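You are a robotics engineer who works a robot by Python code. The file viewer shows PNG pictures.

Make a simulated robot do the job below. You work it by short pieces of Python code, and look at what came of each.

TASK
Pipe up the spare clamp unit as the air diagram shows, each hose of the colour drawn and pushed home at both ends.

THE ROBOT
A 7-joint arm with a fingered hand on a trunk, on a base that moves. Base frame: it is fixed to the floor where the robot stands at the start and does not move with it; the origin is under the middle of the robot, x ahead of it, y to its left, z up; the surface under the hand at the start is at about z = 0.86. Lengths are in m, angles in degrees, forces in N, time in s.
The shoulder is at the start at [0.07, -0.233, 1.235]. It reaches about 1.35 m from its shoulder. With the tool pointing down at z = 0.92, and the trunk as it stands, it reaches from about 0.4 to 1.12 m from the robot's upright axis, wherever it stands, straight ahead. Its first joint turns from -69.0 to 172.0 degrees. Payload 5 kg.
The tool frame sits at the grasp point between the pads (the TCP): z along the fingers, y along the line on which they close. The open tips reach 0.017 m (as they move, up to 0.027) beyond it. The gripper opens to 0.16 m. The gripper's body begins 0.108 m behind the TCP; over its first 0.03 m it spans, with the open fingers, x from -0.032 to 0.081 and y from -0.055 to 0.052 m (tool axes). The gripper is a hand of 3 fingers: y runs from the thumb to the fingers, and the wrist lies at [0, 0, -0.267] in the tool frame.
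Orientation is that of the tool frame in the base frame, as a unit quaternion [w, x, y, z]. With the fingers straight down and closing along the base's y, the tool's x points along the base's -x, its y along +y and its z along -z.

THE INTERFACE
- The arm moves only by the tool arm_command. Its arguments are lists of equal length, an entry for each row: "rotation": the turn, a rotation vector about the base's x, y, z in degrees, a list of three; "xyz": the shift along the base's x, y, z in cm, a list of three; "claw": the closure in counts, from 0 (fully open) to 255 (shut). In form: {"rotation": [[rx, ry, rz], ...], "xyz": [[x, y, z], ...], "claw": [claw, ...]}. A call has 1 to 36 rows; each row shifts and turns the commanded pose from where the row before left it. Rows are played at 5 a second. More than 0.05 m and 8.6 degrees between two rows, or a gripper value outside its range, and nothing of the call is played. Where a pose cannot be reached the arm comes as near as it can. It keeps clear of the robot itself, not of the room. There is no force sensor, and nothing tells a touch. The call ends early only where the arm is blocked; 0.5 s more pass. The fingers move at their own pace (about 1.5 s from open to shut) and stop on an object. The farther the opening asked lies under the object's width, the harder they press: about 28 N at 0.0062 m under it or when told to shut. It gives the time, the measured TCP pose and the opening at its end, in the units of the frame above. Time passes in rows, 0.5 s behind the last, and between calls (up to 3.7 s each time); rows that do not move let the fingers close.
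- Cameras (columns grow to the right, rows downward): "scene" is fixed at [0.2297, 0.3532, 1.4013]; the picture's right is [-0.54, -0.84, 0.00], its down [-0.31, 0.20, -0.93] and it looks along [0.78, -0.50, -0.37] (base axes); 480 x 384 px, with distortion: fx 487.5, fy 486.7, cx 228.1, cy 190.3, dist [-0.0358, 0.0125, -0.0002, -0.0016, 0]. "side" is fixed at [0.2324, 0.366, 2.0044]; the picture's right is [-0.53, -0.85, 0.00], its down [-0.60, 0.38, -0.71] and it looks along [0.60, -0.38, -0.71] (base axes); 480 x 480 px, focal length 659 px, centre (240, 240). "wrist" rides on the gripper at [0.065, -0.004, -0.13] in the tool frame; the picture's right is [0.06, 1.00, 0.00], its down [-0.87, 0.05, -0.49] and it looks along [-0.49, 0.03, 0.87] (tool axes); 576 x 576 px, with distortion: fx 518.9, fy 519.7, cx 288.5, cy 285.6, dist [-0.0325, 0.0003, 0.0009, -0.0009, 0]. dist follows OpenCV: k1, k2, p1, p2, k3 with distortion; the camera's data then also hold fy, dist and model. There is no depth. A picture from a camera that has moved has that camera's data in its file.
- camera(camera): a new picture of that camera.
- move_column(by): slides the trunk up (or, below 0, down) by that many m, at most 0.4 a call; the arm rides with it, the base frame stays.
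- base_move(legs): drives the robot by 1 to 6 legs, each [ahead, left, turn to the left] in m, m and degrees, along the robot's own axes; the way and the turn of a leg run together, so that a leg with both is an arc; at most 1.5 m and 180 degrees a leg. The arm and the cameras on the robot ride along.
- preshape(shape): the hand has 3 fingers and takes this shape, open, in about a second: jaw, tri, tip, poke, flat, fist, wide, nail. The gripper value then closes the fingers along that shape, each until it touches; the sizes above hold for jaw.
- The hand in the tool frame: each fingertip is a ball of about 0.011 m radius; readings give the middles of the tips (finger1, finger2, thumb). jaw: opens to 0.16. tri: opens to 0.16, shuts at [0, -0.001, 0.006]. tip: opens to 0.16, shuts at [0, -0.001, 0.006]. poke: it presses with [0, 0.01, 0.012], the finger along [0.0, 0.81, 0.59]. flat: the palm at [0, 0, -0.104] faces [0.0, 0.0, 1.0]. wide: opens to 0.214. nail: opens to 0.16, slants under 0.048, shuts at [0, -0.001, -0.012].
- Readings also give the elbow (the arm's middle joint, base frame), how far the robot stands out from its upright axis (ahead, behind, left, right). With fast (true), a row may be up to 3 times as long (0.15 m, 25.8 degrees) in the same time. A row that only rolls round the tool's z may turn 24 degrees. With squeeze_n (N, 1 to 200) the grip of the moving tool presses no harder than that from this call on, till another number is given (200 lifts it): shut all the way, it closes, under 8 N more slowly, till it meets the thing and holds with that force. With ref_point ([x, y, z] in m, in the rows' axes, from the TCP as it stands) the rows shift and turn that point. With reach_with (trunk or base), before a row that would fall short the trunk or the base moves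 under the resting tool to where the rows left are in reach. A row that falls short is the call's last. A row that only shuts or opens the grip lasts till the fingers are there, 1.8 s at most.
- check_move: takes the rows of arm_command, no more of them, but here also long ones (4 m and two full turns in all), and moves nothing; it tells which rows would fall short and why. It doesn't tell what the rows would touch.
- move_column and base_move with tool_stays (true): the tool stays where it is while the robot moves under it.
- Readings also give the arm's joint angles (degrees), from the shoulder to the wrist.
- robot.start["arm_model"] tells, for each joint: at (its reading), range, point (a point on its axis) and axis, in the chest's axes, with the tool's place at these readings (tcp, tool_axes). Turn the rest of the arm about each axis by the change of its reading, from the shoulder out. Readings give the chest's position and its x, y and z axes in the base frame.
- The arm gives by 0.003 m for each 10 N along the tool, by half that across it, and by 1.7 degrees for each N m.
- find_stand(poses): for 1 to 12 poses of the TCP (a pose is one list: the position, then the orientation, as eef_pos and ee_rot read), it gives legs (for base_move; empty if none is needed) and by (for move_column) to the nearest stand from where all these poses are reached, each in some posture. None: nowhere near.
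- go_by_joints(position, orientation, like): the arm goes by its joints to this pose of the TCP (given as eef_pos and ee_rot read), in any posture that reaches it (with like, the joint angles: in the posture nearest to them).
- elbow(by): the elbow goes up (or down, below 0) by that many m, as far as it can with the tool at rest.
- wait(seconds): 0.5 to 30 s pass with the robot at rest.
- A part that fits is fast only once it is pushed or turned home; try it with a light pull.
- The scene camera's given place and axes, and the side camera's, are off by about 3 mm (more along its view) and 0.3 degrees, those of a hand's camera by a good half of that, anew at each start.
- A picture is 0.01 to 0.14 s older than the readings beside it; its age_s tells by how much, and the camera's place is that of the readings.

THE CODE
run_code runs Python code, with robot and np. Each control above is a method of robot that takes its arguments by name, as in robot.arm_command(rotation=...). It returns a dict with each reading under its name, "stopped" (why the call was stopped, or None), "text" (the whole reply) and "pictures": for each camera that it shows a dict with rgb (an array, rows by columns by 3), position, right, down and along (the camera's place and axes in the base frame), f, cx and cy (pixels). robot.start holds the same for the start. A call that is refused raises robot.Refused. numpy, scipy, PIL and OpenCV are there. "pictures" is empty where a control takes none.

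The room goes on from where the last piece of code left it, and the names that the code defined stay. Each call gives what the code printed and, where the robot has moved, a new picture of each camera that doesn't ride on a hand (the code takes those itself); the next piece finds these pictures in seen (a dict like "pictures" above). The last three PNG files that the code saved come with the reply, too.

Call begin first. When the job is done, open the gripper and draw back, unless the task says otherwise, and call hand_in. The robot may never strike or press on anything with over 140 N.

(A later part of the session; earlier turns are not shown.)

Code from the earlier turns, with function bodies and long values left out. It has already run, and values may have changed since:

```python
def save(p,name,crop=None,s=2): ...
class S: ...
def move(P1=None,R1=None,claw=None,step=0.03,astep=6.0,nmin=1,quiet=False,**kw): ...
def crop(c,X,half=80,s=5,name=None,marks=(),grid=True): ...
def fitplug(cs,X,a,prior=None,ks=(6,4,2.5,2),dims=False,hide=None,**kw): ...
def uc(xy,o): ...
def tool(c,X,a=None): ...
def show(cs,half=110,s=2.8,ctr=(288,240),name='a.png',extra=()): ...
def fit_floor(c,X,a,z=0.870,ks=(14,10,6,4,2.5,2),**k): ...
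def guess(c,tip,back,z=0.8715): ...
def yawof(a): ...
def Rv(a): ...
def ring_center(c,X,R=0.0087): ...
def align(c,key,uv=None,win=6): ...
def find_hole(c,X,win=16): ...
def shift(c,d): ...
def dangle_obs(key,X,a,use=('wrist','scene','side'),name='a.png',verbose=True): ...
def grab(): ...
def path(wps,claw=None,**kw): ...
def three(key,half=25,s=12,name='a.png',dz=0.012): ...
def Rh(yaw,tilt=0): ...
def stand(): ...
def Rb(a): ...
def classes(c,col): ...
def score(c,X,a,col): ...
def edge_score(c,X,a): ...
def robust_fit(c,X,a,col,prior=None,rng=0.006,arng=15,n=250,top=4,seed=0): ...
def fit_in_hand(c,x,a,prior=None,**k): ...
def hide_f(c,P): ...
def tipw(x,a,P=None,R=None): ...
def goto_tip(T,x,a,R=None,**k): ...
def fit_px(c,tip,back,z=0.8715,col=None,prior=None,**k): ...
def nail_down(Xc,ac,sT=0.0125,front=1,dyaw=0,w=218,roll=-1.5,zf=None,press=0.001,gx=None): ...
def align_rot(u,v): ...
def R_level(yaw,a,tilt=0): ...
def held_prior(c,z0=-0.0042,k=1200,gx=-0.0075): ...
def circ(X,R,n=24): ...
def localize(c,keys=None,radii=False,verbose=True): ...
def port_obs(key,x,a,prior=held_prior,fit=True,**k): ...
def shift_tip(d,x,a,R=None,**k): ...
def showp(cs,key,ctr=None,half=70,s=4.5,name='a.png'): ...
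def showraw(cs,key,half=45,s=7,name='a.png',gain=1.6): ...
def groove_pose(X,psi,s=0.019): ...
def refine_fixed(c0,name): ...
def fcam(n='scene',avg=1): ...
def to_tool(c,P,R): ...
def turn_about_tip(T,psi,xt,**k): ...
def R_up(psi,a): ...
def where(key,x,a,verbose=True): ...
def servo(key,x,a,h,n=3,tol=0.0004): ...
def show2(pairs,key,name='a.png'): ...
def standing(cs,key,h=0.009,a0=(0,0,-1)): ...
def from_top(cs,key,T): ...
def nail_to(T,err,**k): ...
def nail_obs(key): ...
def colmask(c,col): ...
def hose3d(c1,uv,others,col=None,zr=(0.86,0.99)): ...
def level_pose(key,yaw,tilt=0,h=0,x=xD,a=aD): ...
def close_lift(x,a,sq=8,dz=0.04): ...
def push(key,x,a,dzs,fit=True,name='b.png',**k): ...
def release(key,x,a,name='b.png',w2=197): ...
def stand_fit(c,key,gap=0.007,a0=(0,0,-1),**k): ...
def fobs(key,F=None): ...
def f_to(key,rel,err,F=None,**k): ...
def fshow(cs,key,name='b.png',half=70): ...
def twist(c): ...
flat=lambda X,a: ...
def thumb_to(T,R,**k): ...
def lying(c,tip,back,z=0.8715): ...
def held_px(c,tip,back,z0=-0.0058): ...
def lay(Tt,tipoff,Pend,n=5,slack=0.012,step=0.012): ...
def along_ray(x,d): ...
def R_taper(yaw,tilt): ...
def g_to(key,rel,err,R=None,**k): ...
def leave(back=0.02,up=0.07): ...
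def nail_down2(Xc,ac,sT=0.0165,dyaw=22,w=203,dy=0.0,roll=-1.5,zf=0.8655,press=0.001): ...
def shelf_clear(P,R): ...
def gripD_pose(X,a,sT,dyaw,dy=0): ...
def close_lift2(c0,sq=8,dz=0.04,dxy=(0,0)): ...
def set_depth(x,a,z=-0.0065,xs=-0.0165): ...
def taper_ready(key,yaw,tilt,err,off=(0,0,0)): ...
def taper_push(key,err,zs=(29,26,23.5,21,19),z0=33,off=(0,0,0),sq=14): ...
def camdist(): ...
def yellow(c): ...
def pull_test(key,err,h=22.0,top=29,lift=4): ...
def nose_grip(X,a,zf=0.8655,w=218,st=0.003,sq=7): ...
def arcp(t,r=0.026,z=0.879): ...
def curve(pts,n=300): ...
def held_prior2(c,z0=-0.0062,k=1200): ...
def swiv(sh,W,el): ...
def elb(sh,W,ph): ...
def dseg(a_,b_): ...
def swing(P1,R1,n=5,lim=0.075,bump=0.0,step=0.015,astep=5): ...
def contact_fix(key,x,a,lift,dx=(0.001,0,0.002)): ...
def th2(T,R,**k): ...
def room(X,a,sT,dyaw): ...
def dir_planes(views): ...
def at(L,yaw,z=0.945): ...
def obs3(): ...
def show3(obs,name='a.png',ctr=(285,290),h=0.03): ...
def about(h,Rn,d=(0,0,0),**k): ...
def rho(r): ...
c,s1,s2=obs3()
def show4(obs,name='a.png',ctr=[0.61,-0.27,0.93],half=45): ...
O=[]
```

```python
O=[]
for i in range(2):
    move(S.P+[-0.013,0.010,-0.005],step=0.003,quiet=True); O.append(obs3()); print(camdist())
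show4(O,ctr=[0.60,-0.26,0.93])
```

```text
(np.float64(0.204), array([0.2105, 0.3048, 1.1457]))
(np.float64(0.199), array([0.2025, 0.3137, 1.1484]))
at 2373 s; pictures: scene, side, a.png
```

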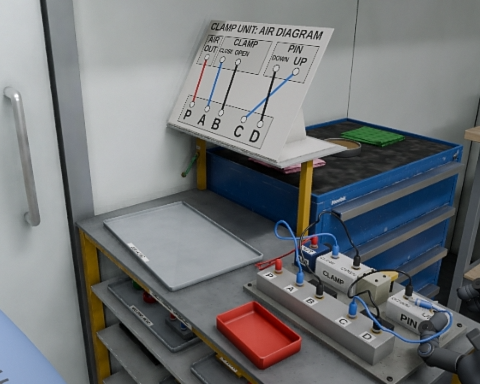

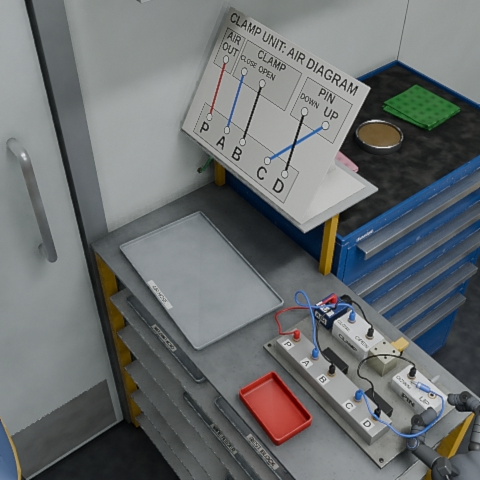

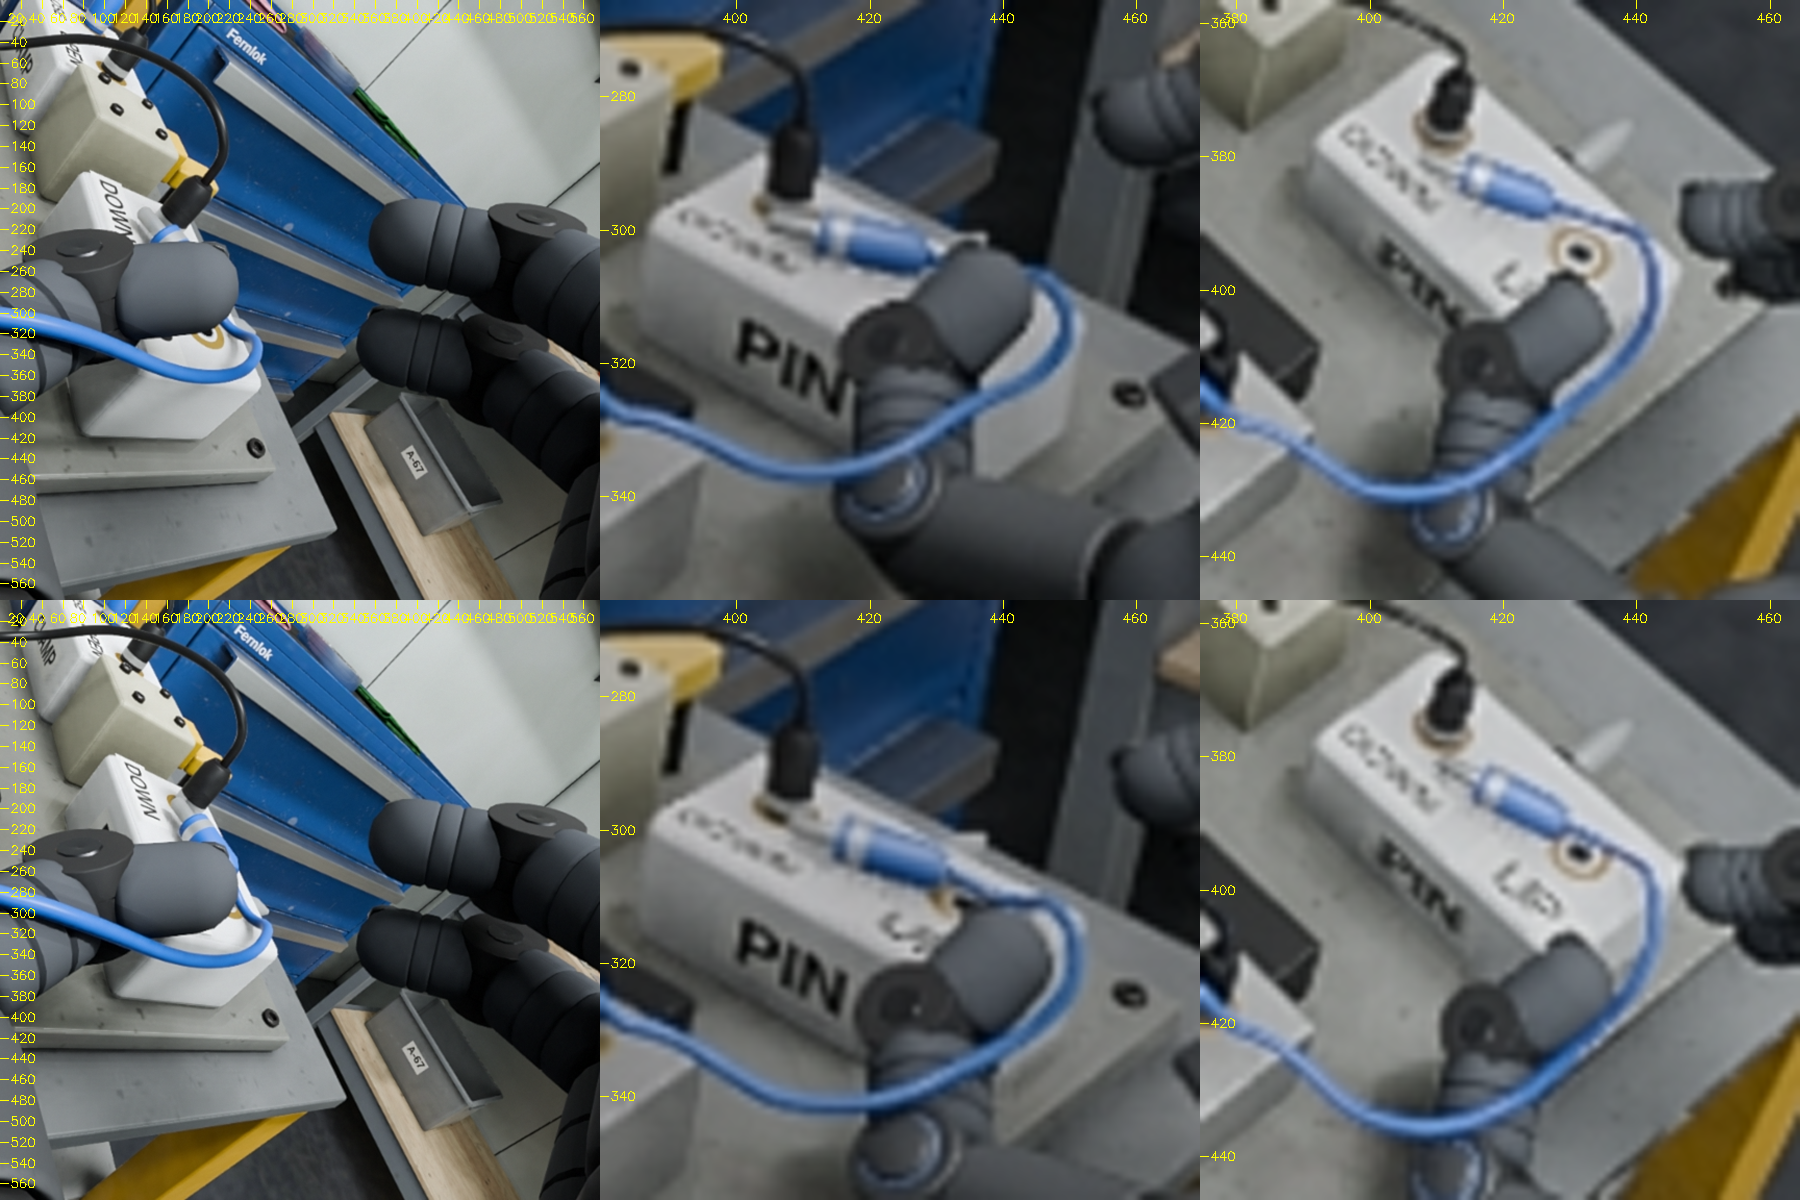

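```python
O=[]
for i in range(2):
    move(S.P+[-0.008,0.012,-0.009],step=0.003,quiet=True); O.append(obs3()); print(camdist(),S.P)
show4(O,ctr=[0.59,-0.25,0.92])
```

```text
(np.float64(0.198), array([0.1985, 0.3221, 1.148 ])) [ 0.5679 -0.2639  0.9463]
(np.float64(0.196), array([0.1942, 0.3324, 1.1503])) [ 0.5599 -0.2519  0.9373]
at 2378 s; pictures: scene, side, a.png
```

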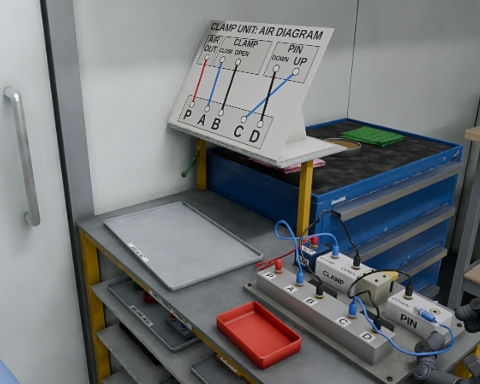

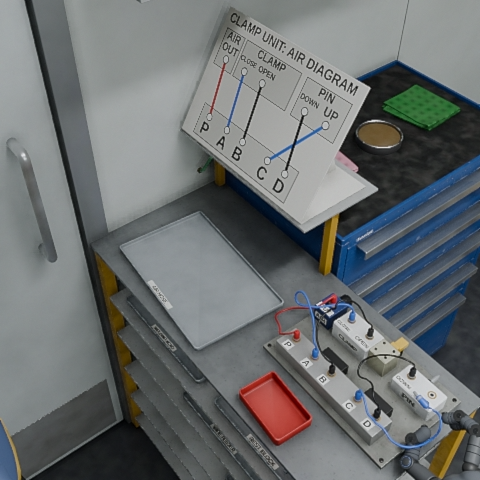

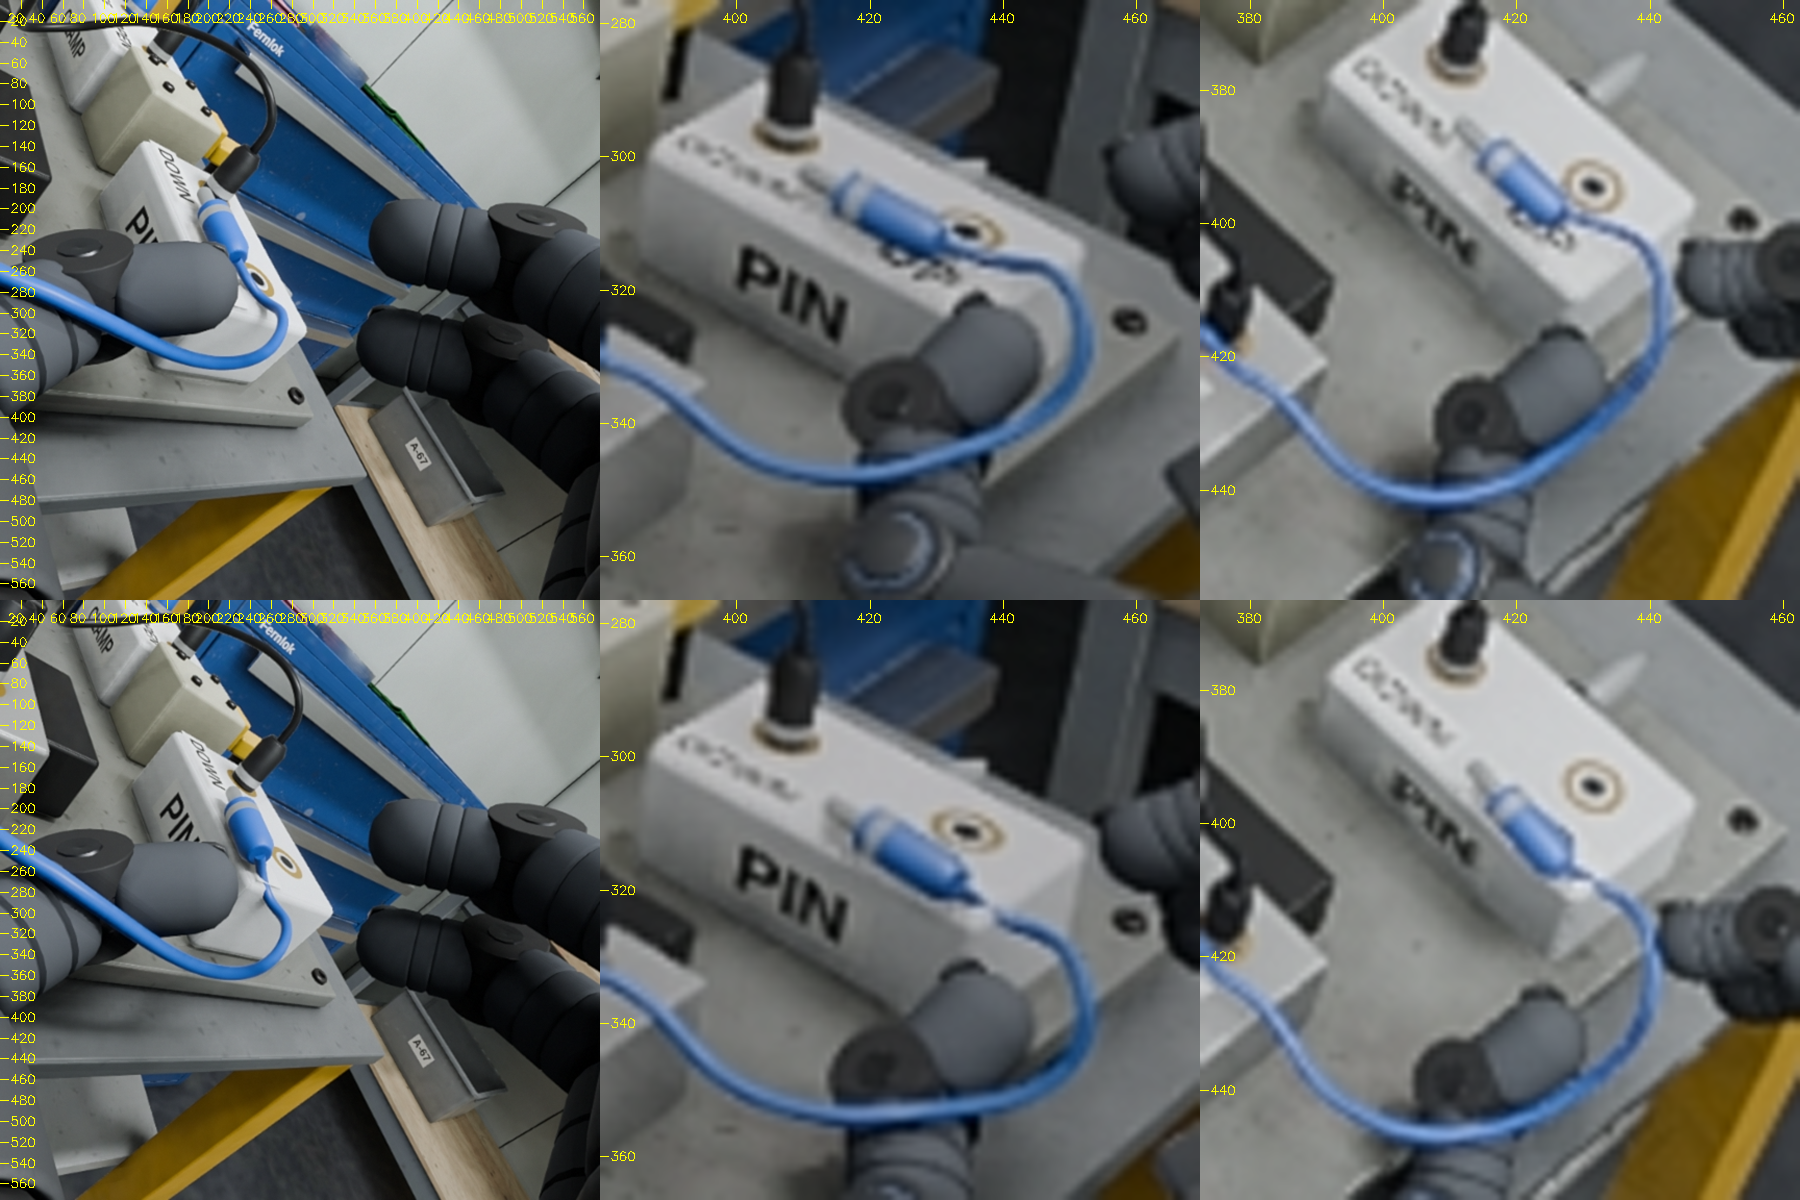

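```python
O=[]
ht=np.array([0,-0.045,-0.025])
about(ht,R_level(-24,rho(32),10),d=(0.0,-0.014,0.0)); O.append(obs3()); print(camdist(),S.P)
about(ht,R_level(-20,rho(22),22),d=(0.0,-0.010,0.0)); O.append(obs3()); print(camdist(),S.P)
show4(O,ctr=[0.59,-0.26,0.92])
```

```text
(np.float64(0.179), array([0.1941, 0.292 , 1.1761])) [ 0.5648 -0.2703  0.9275]
(np.float64(0.164), array([0.1993, 0.2528, 1.21  ])) [ 0.5675 -0.283   0.9146]
at 2383 s; pictures: scene, side, a.png
```

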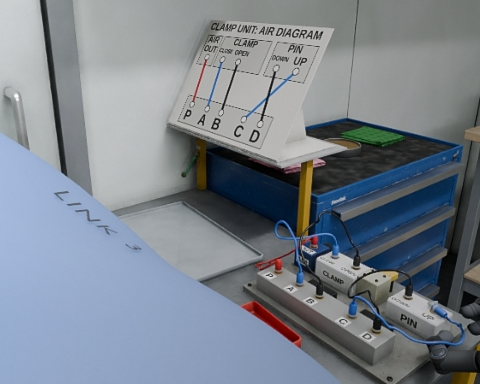

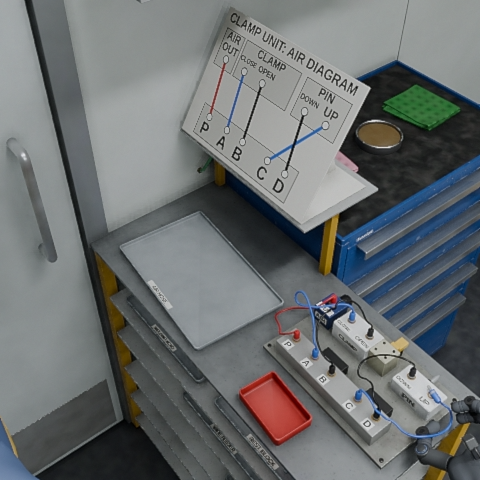

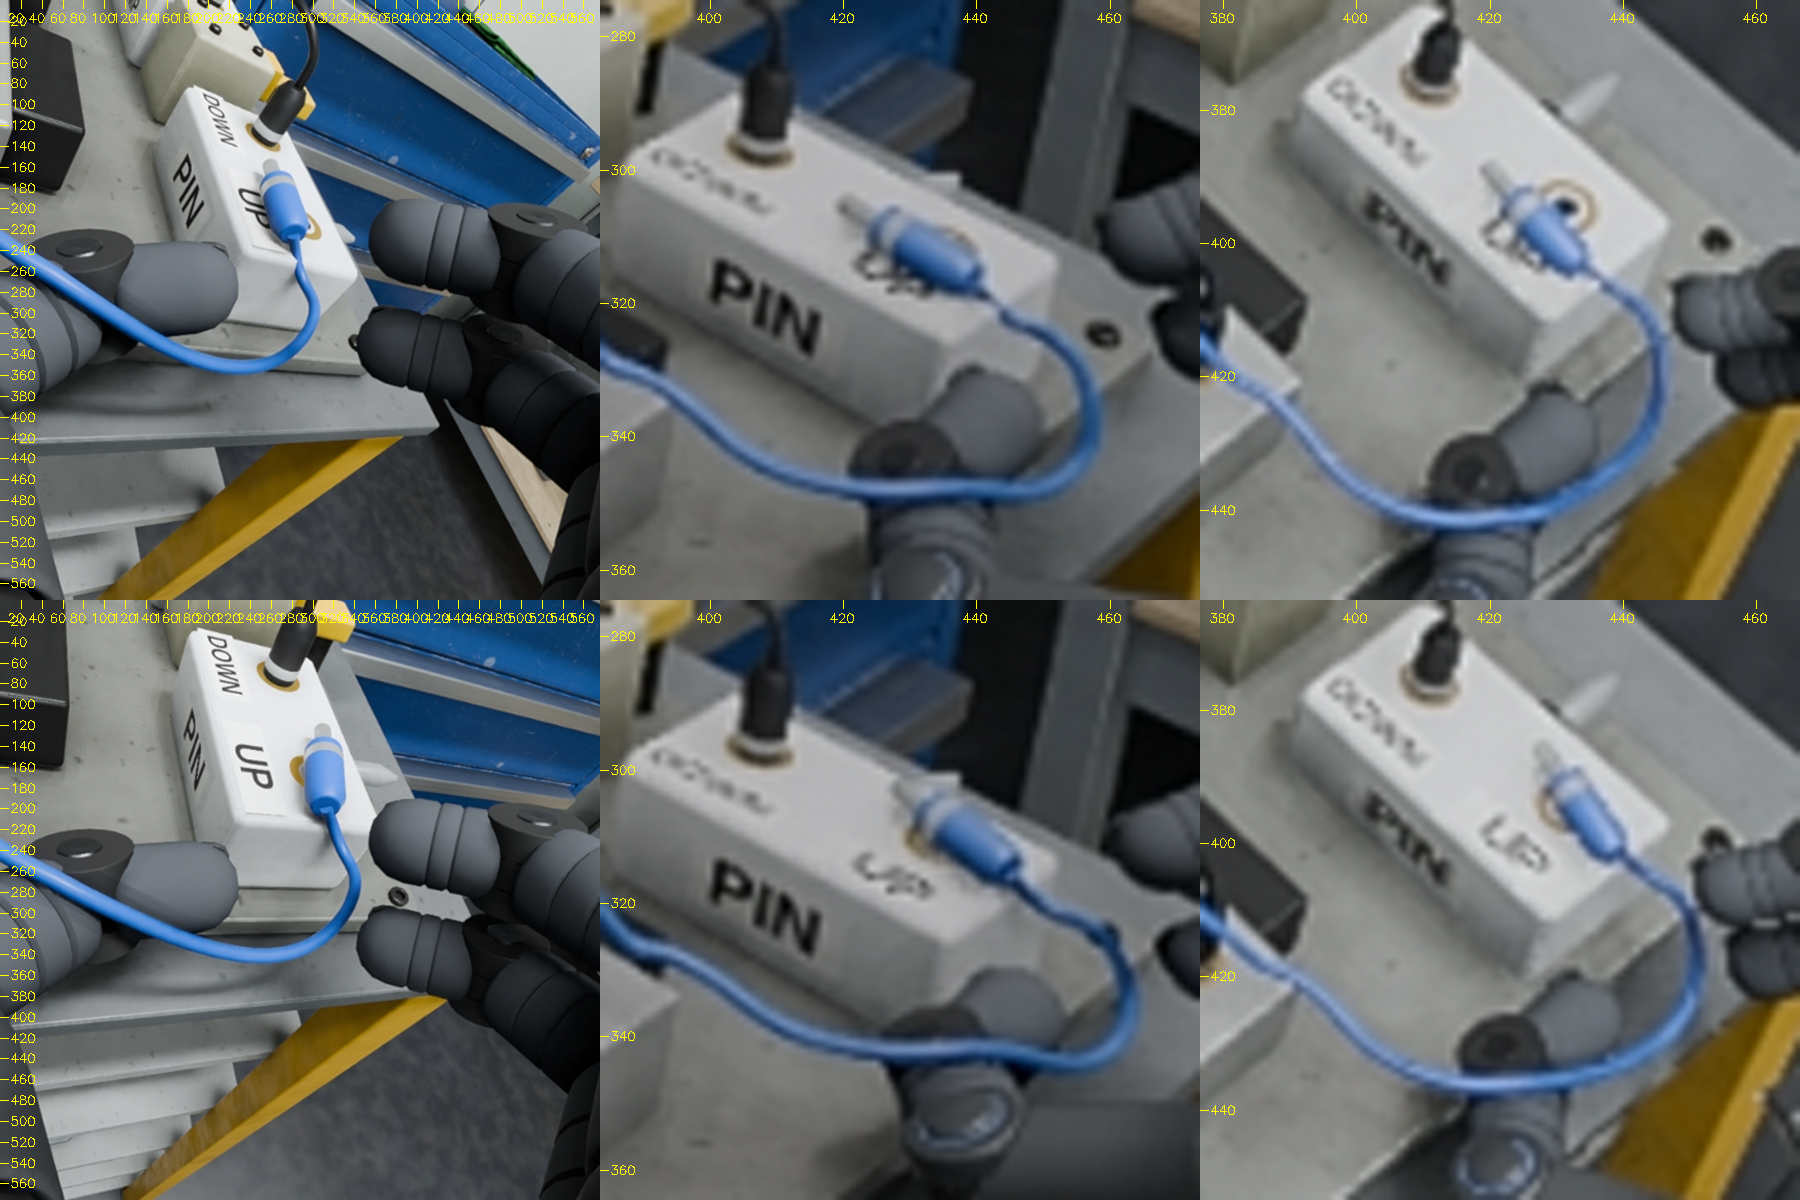

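```python
O=[]
move(S.P+[0.0,0.003,-0.008],step=0.003,quiet=True); O.append(obs3())
move(S.P+[-0.002,0.0,-0.008],step=0.003,quiet=True); O.append(obs3()); cc=O[-1][0]; print(camdist(),S.P,[cc['P']+cc['R'].apply(t) for t in cc['tips']])
show4(O,ctr=[0.59,-0.26,0.91])
```

```text
(np.float64(0.168), array([0.2006, 0.253 , 1.2027])) [ 0.5655 -0.28    0.8986] [array([ 0.5518, -0.2998,  0.9243]), array([ 0.5381, -0.3072,  0.8981]), array([ 0.5534, -0.2536,  0.892 ])]
at 2387 s; pictures: scene, side, a.png
```

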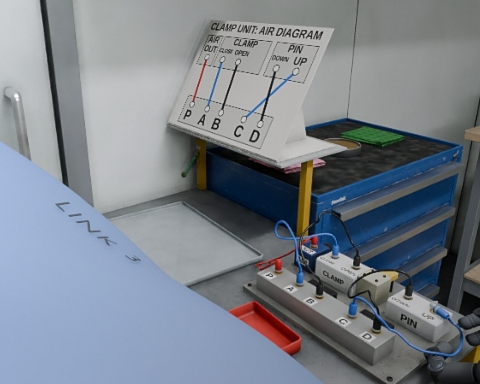

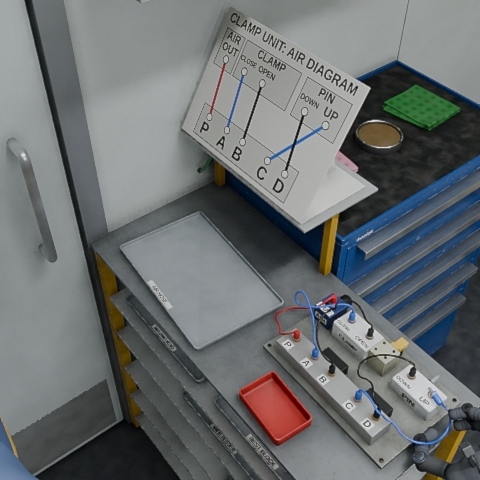

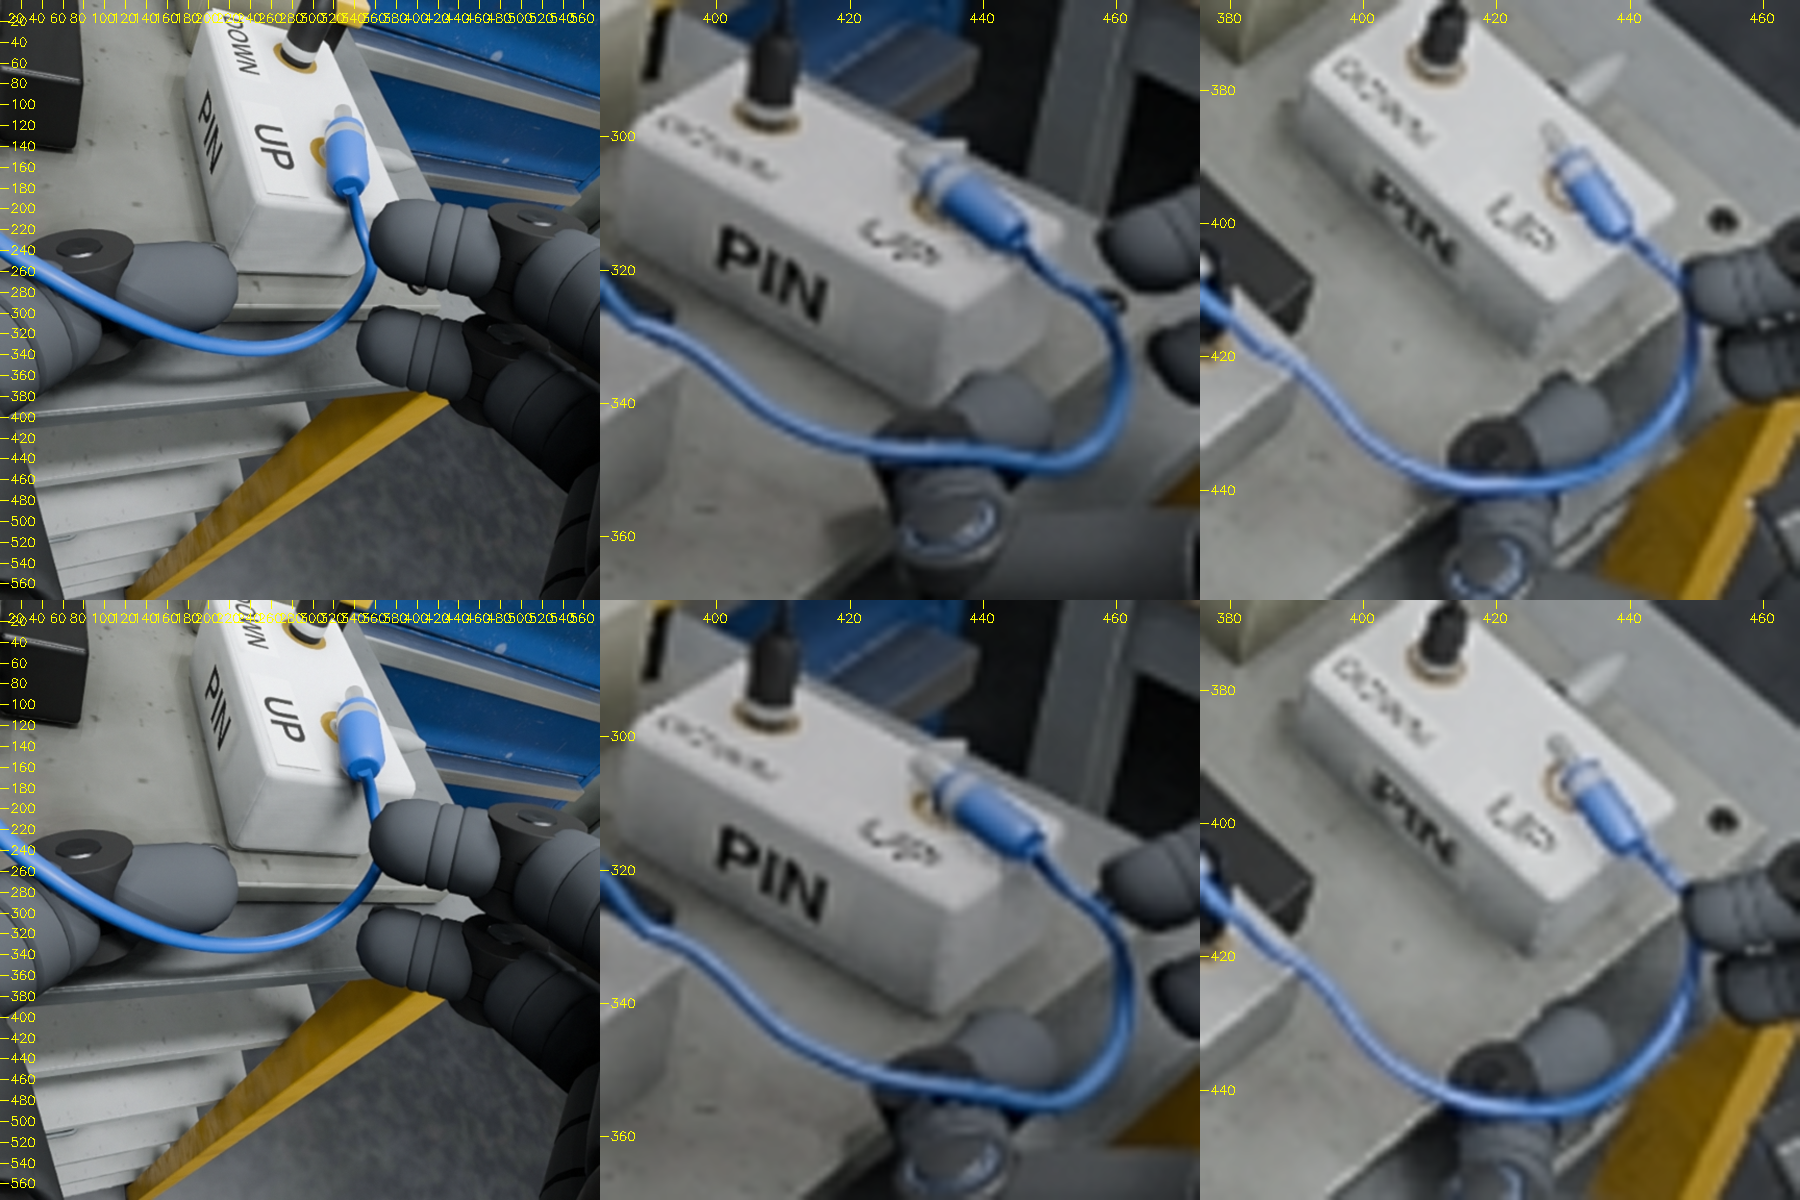

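```python
O=[]
ht=np.array([0,-0.052,-0.022]); print(S.P+S.R.apply(ht))
move(S.P+S.R.apply([0,0.006,0])+[0.004,0,0.004],claw=186,step=0.002,quiet=True); ht=np.array([0,-0.058,-0.022])
about(ht,R_level(-14,rho(12),40),d=(0.004,0.0,0.004)); O.append(obs3()); cc=O[-1][0]; print(camdist(),S.P,[cc['P']+cc['R'].apply(t) for t in cc['tips']])
about(ht,R_level(-8,rho(4),58),d=(0.0,0.0,0.003)); O.append(obs3()); cc=O[-1][0]; print(camdist(),S.P,[cc['P']+cc['R'].apply(t) for t in cc['tips']])
show4(O,ctr=[0.59,-0.26,0.91])
```

```text
[ 0.5559 -0.2252  0.8888]
(np.float64(0.174), array([0.221 , 0.1983, 1.2334])) [ 0.5741 -0.2862  0.8919] [array([ 0.5673, -0.3174,  0.9148]), array([ 0.5468, -0.3183,  0.8933]), array([ 0.5634, -0.2531,  0.8948])]
(np.float64(0.195), array([0.2456, 0.1483, 1.2574])) [ 0.5708 -0.2846  0.8833] [array([ 0.5706, -0.32  ,  0.9015]), array([ 0.5448, -0.3181,  0.8868]), array([ 0.5628, -0.2535,  0.8932])]
at 2393 s; pictures: scene, side, a.png
```

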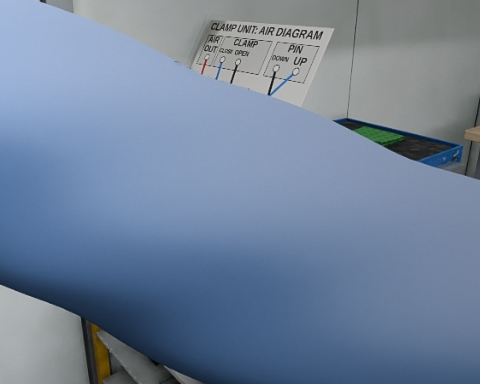

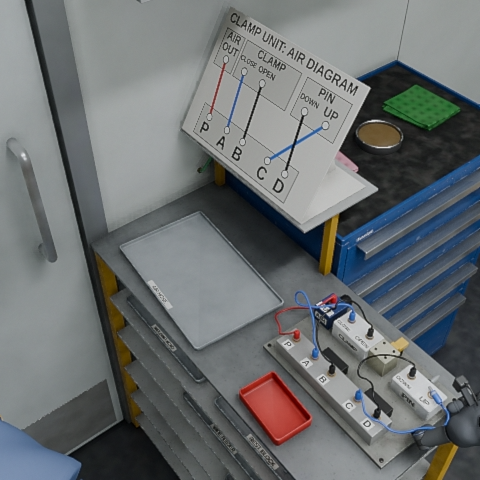

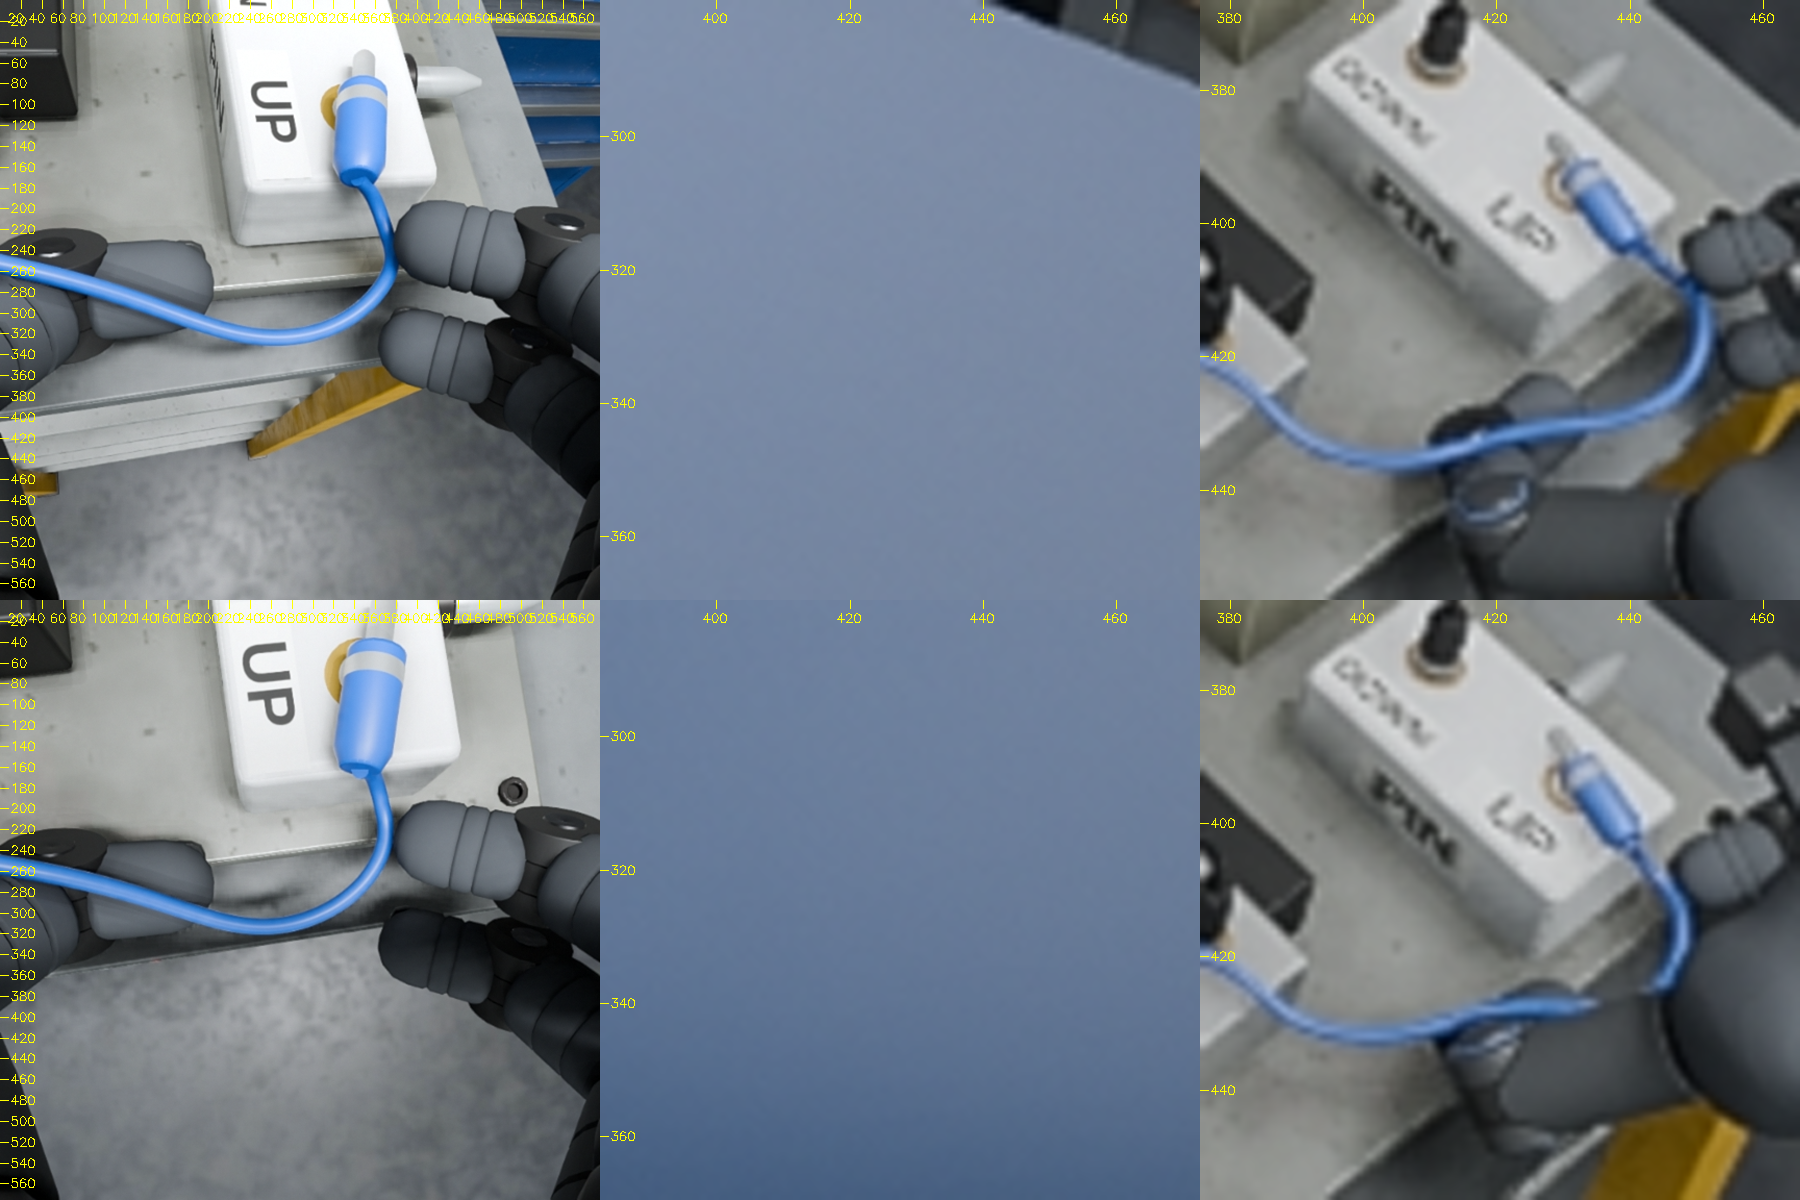

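```python
O=[]
about(ht,R_level(-6,rho(0),72),d=(0.0,0.0,0.005)); O.append(obs3()); cc=O[-1][0]; print(camdist(),S.P,[cc['P']+cc['R'].apply(t) for t in cc['tips']])
about(ht,R_level(-6,rho(0),86),d=(0.0,0.0,0.005)); O.append(obs3()); cc=O[-1][0]; print(camdist(),S.P,[cc['P']+cc['R'].apply(t) for t in cc['tips']],S.last['joint angles'])
show4(O,ctr=[0.59,-0.26,0.91])
```

```text
(np.float64(0.216), array([0.2727, 0.1147, 1.2781])) [ 0.5646 -0.2836  0.8839] [array([ 0.5667, -0.3189,  0.8979]), array([ 0.5383, -0.3156,  0.8899]), array([ 0.5594, -0.2519,  0.8954])]
(np.float64(0.239), array([0.2967, 0.0686, 1.3283])) [ 0.5594 -0.2831  0.8879] [array([ 0.5654, -0.3188,  0.8991]), array([ 0.5359, -0.3154,  0.8982]), array([ 0.5579, -0.2518,  0.9002])] [73.4, 48.4, -85.2, 80.8, -77.6, -6.8, 132.3]
at 2398 s; pictures: scene, side, a.png
```

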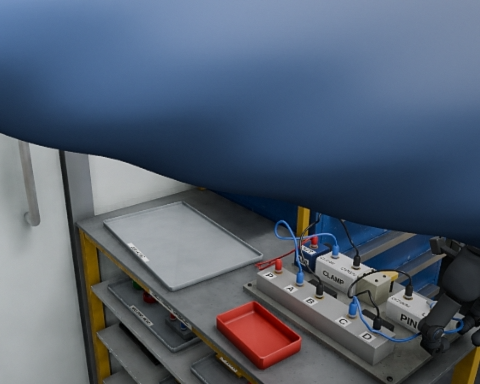

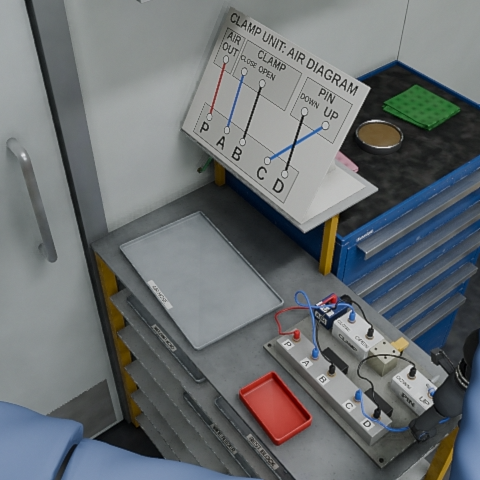

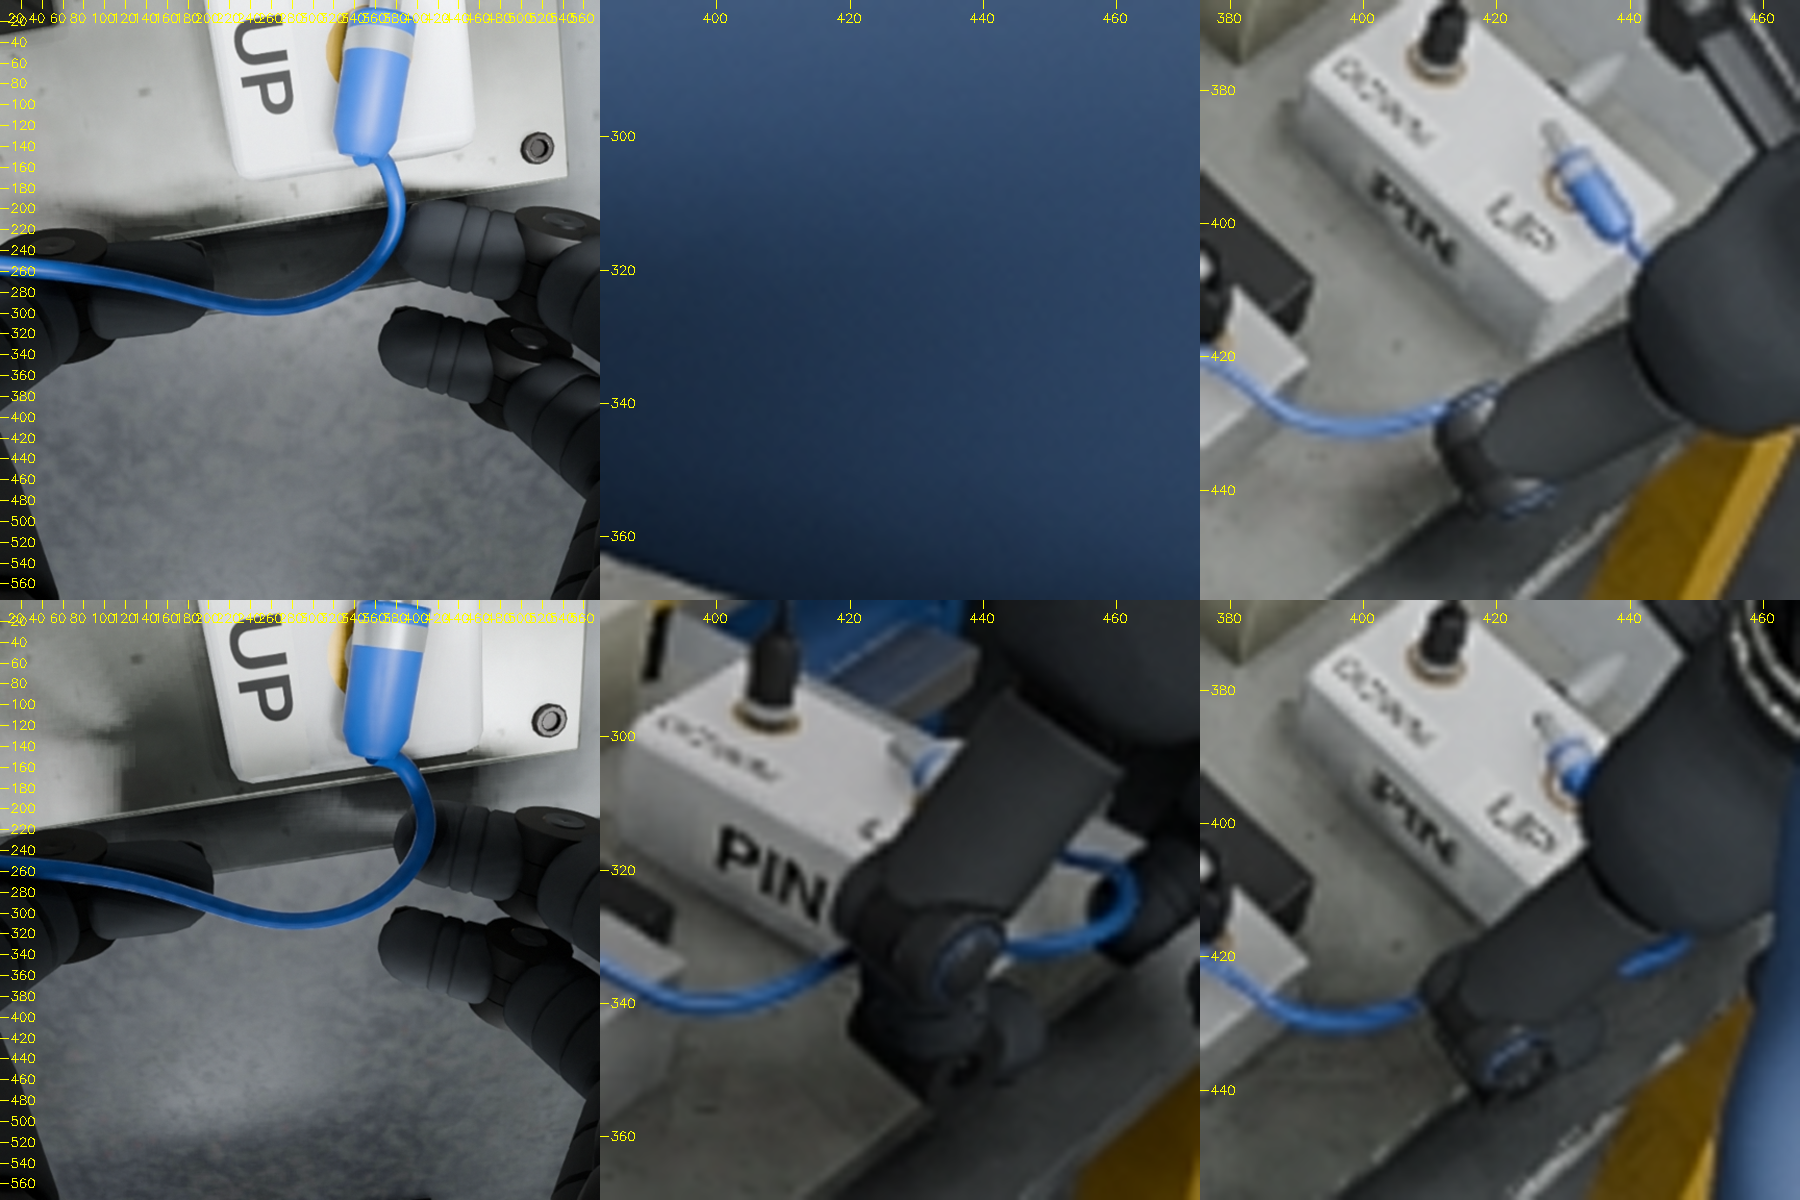

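```python
O=[]
about(ht,R_level(-18,rho(0),88),d=(0.009,0.002,0.001)); O.append(obs3()); cc=O[-1][0]; print(camdist(),S.P,[cc['P']+cc['R'].apply(t) for t in cc['tips']],S.last['joint angles'])
about(ht,R_level(-28,rho(0),90),d=(0.009,0.001,0.0)); O.append(obs3()); cc=O[-1][0]; print(camdist(),S.P,[cc['P']+cc['R'].apply(t) for t in cc['tips']],S.last['joint angles'])
show4(O,ctr=[0.59,-0.26,0.91])
```

```text
(np.float64(0.241), array([0.3008, 0.0641, 1.3486])) [ 0.5557 -0.2786  0.8888] [array([ 0.5562, -0.3165,  0.8996]), array([ 0.528 , -0.3071,  0.8998]), array([ 0.5628, -0.2494,  0.9012])] [77.8, 48.3, -92.6, 82.5, -75.6, -5.9, 147.2]
(np.float64(0.244), array([0.3034, 0.0618, 1.3461])) [ 0.5547 -0.2735  0.8888] [array([ 0.5487, -0.3116,  0.8993]), array([ 0.5226, -0.2974,  0.9006]), array([ 0.5668, -0.2466,  0.9017])] [77.3, 47.7, -91.6, 82.4, -77.9, -7.2, 157.8]
at 2402 s; pictures: scene, side, a.png
```

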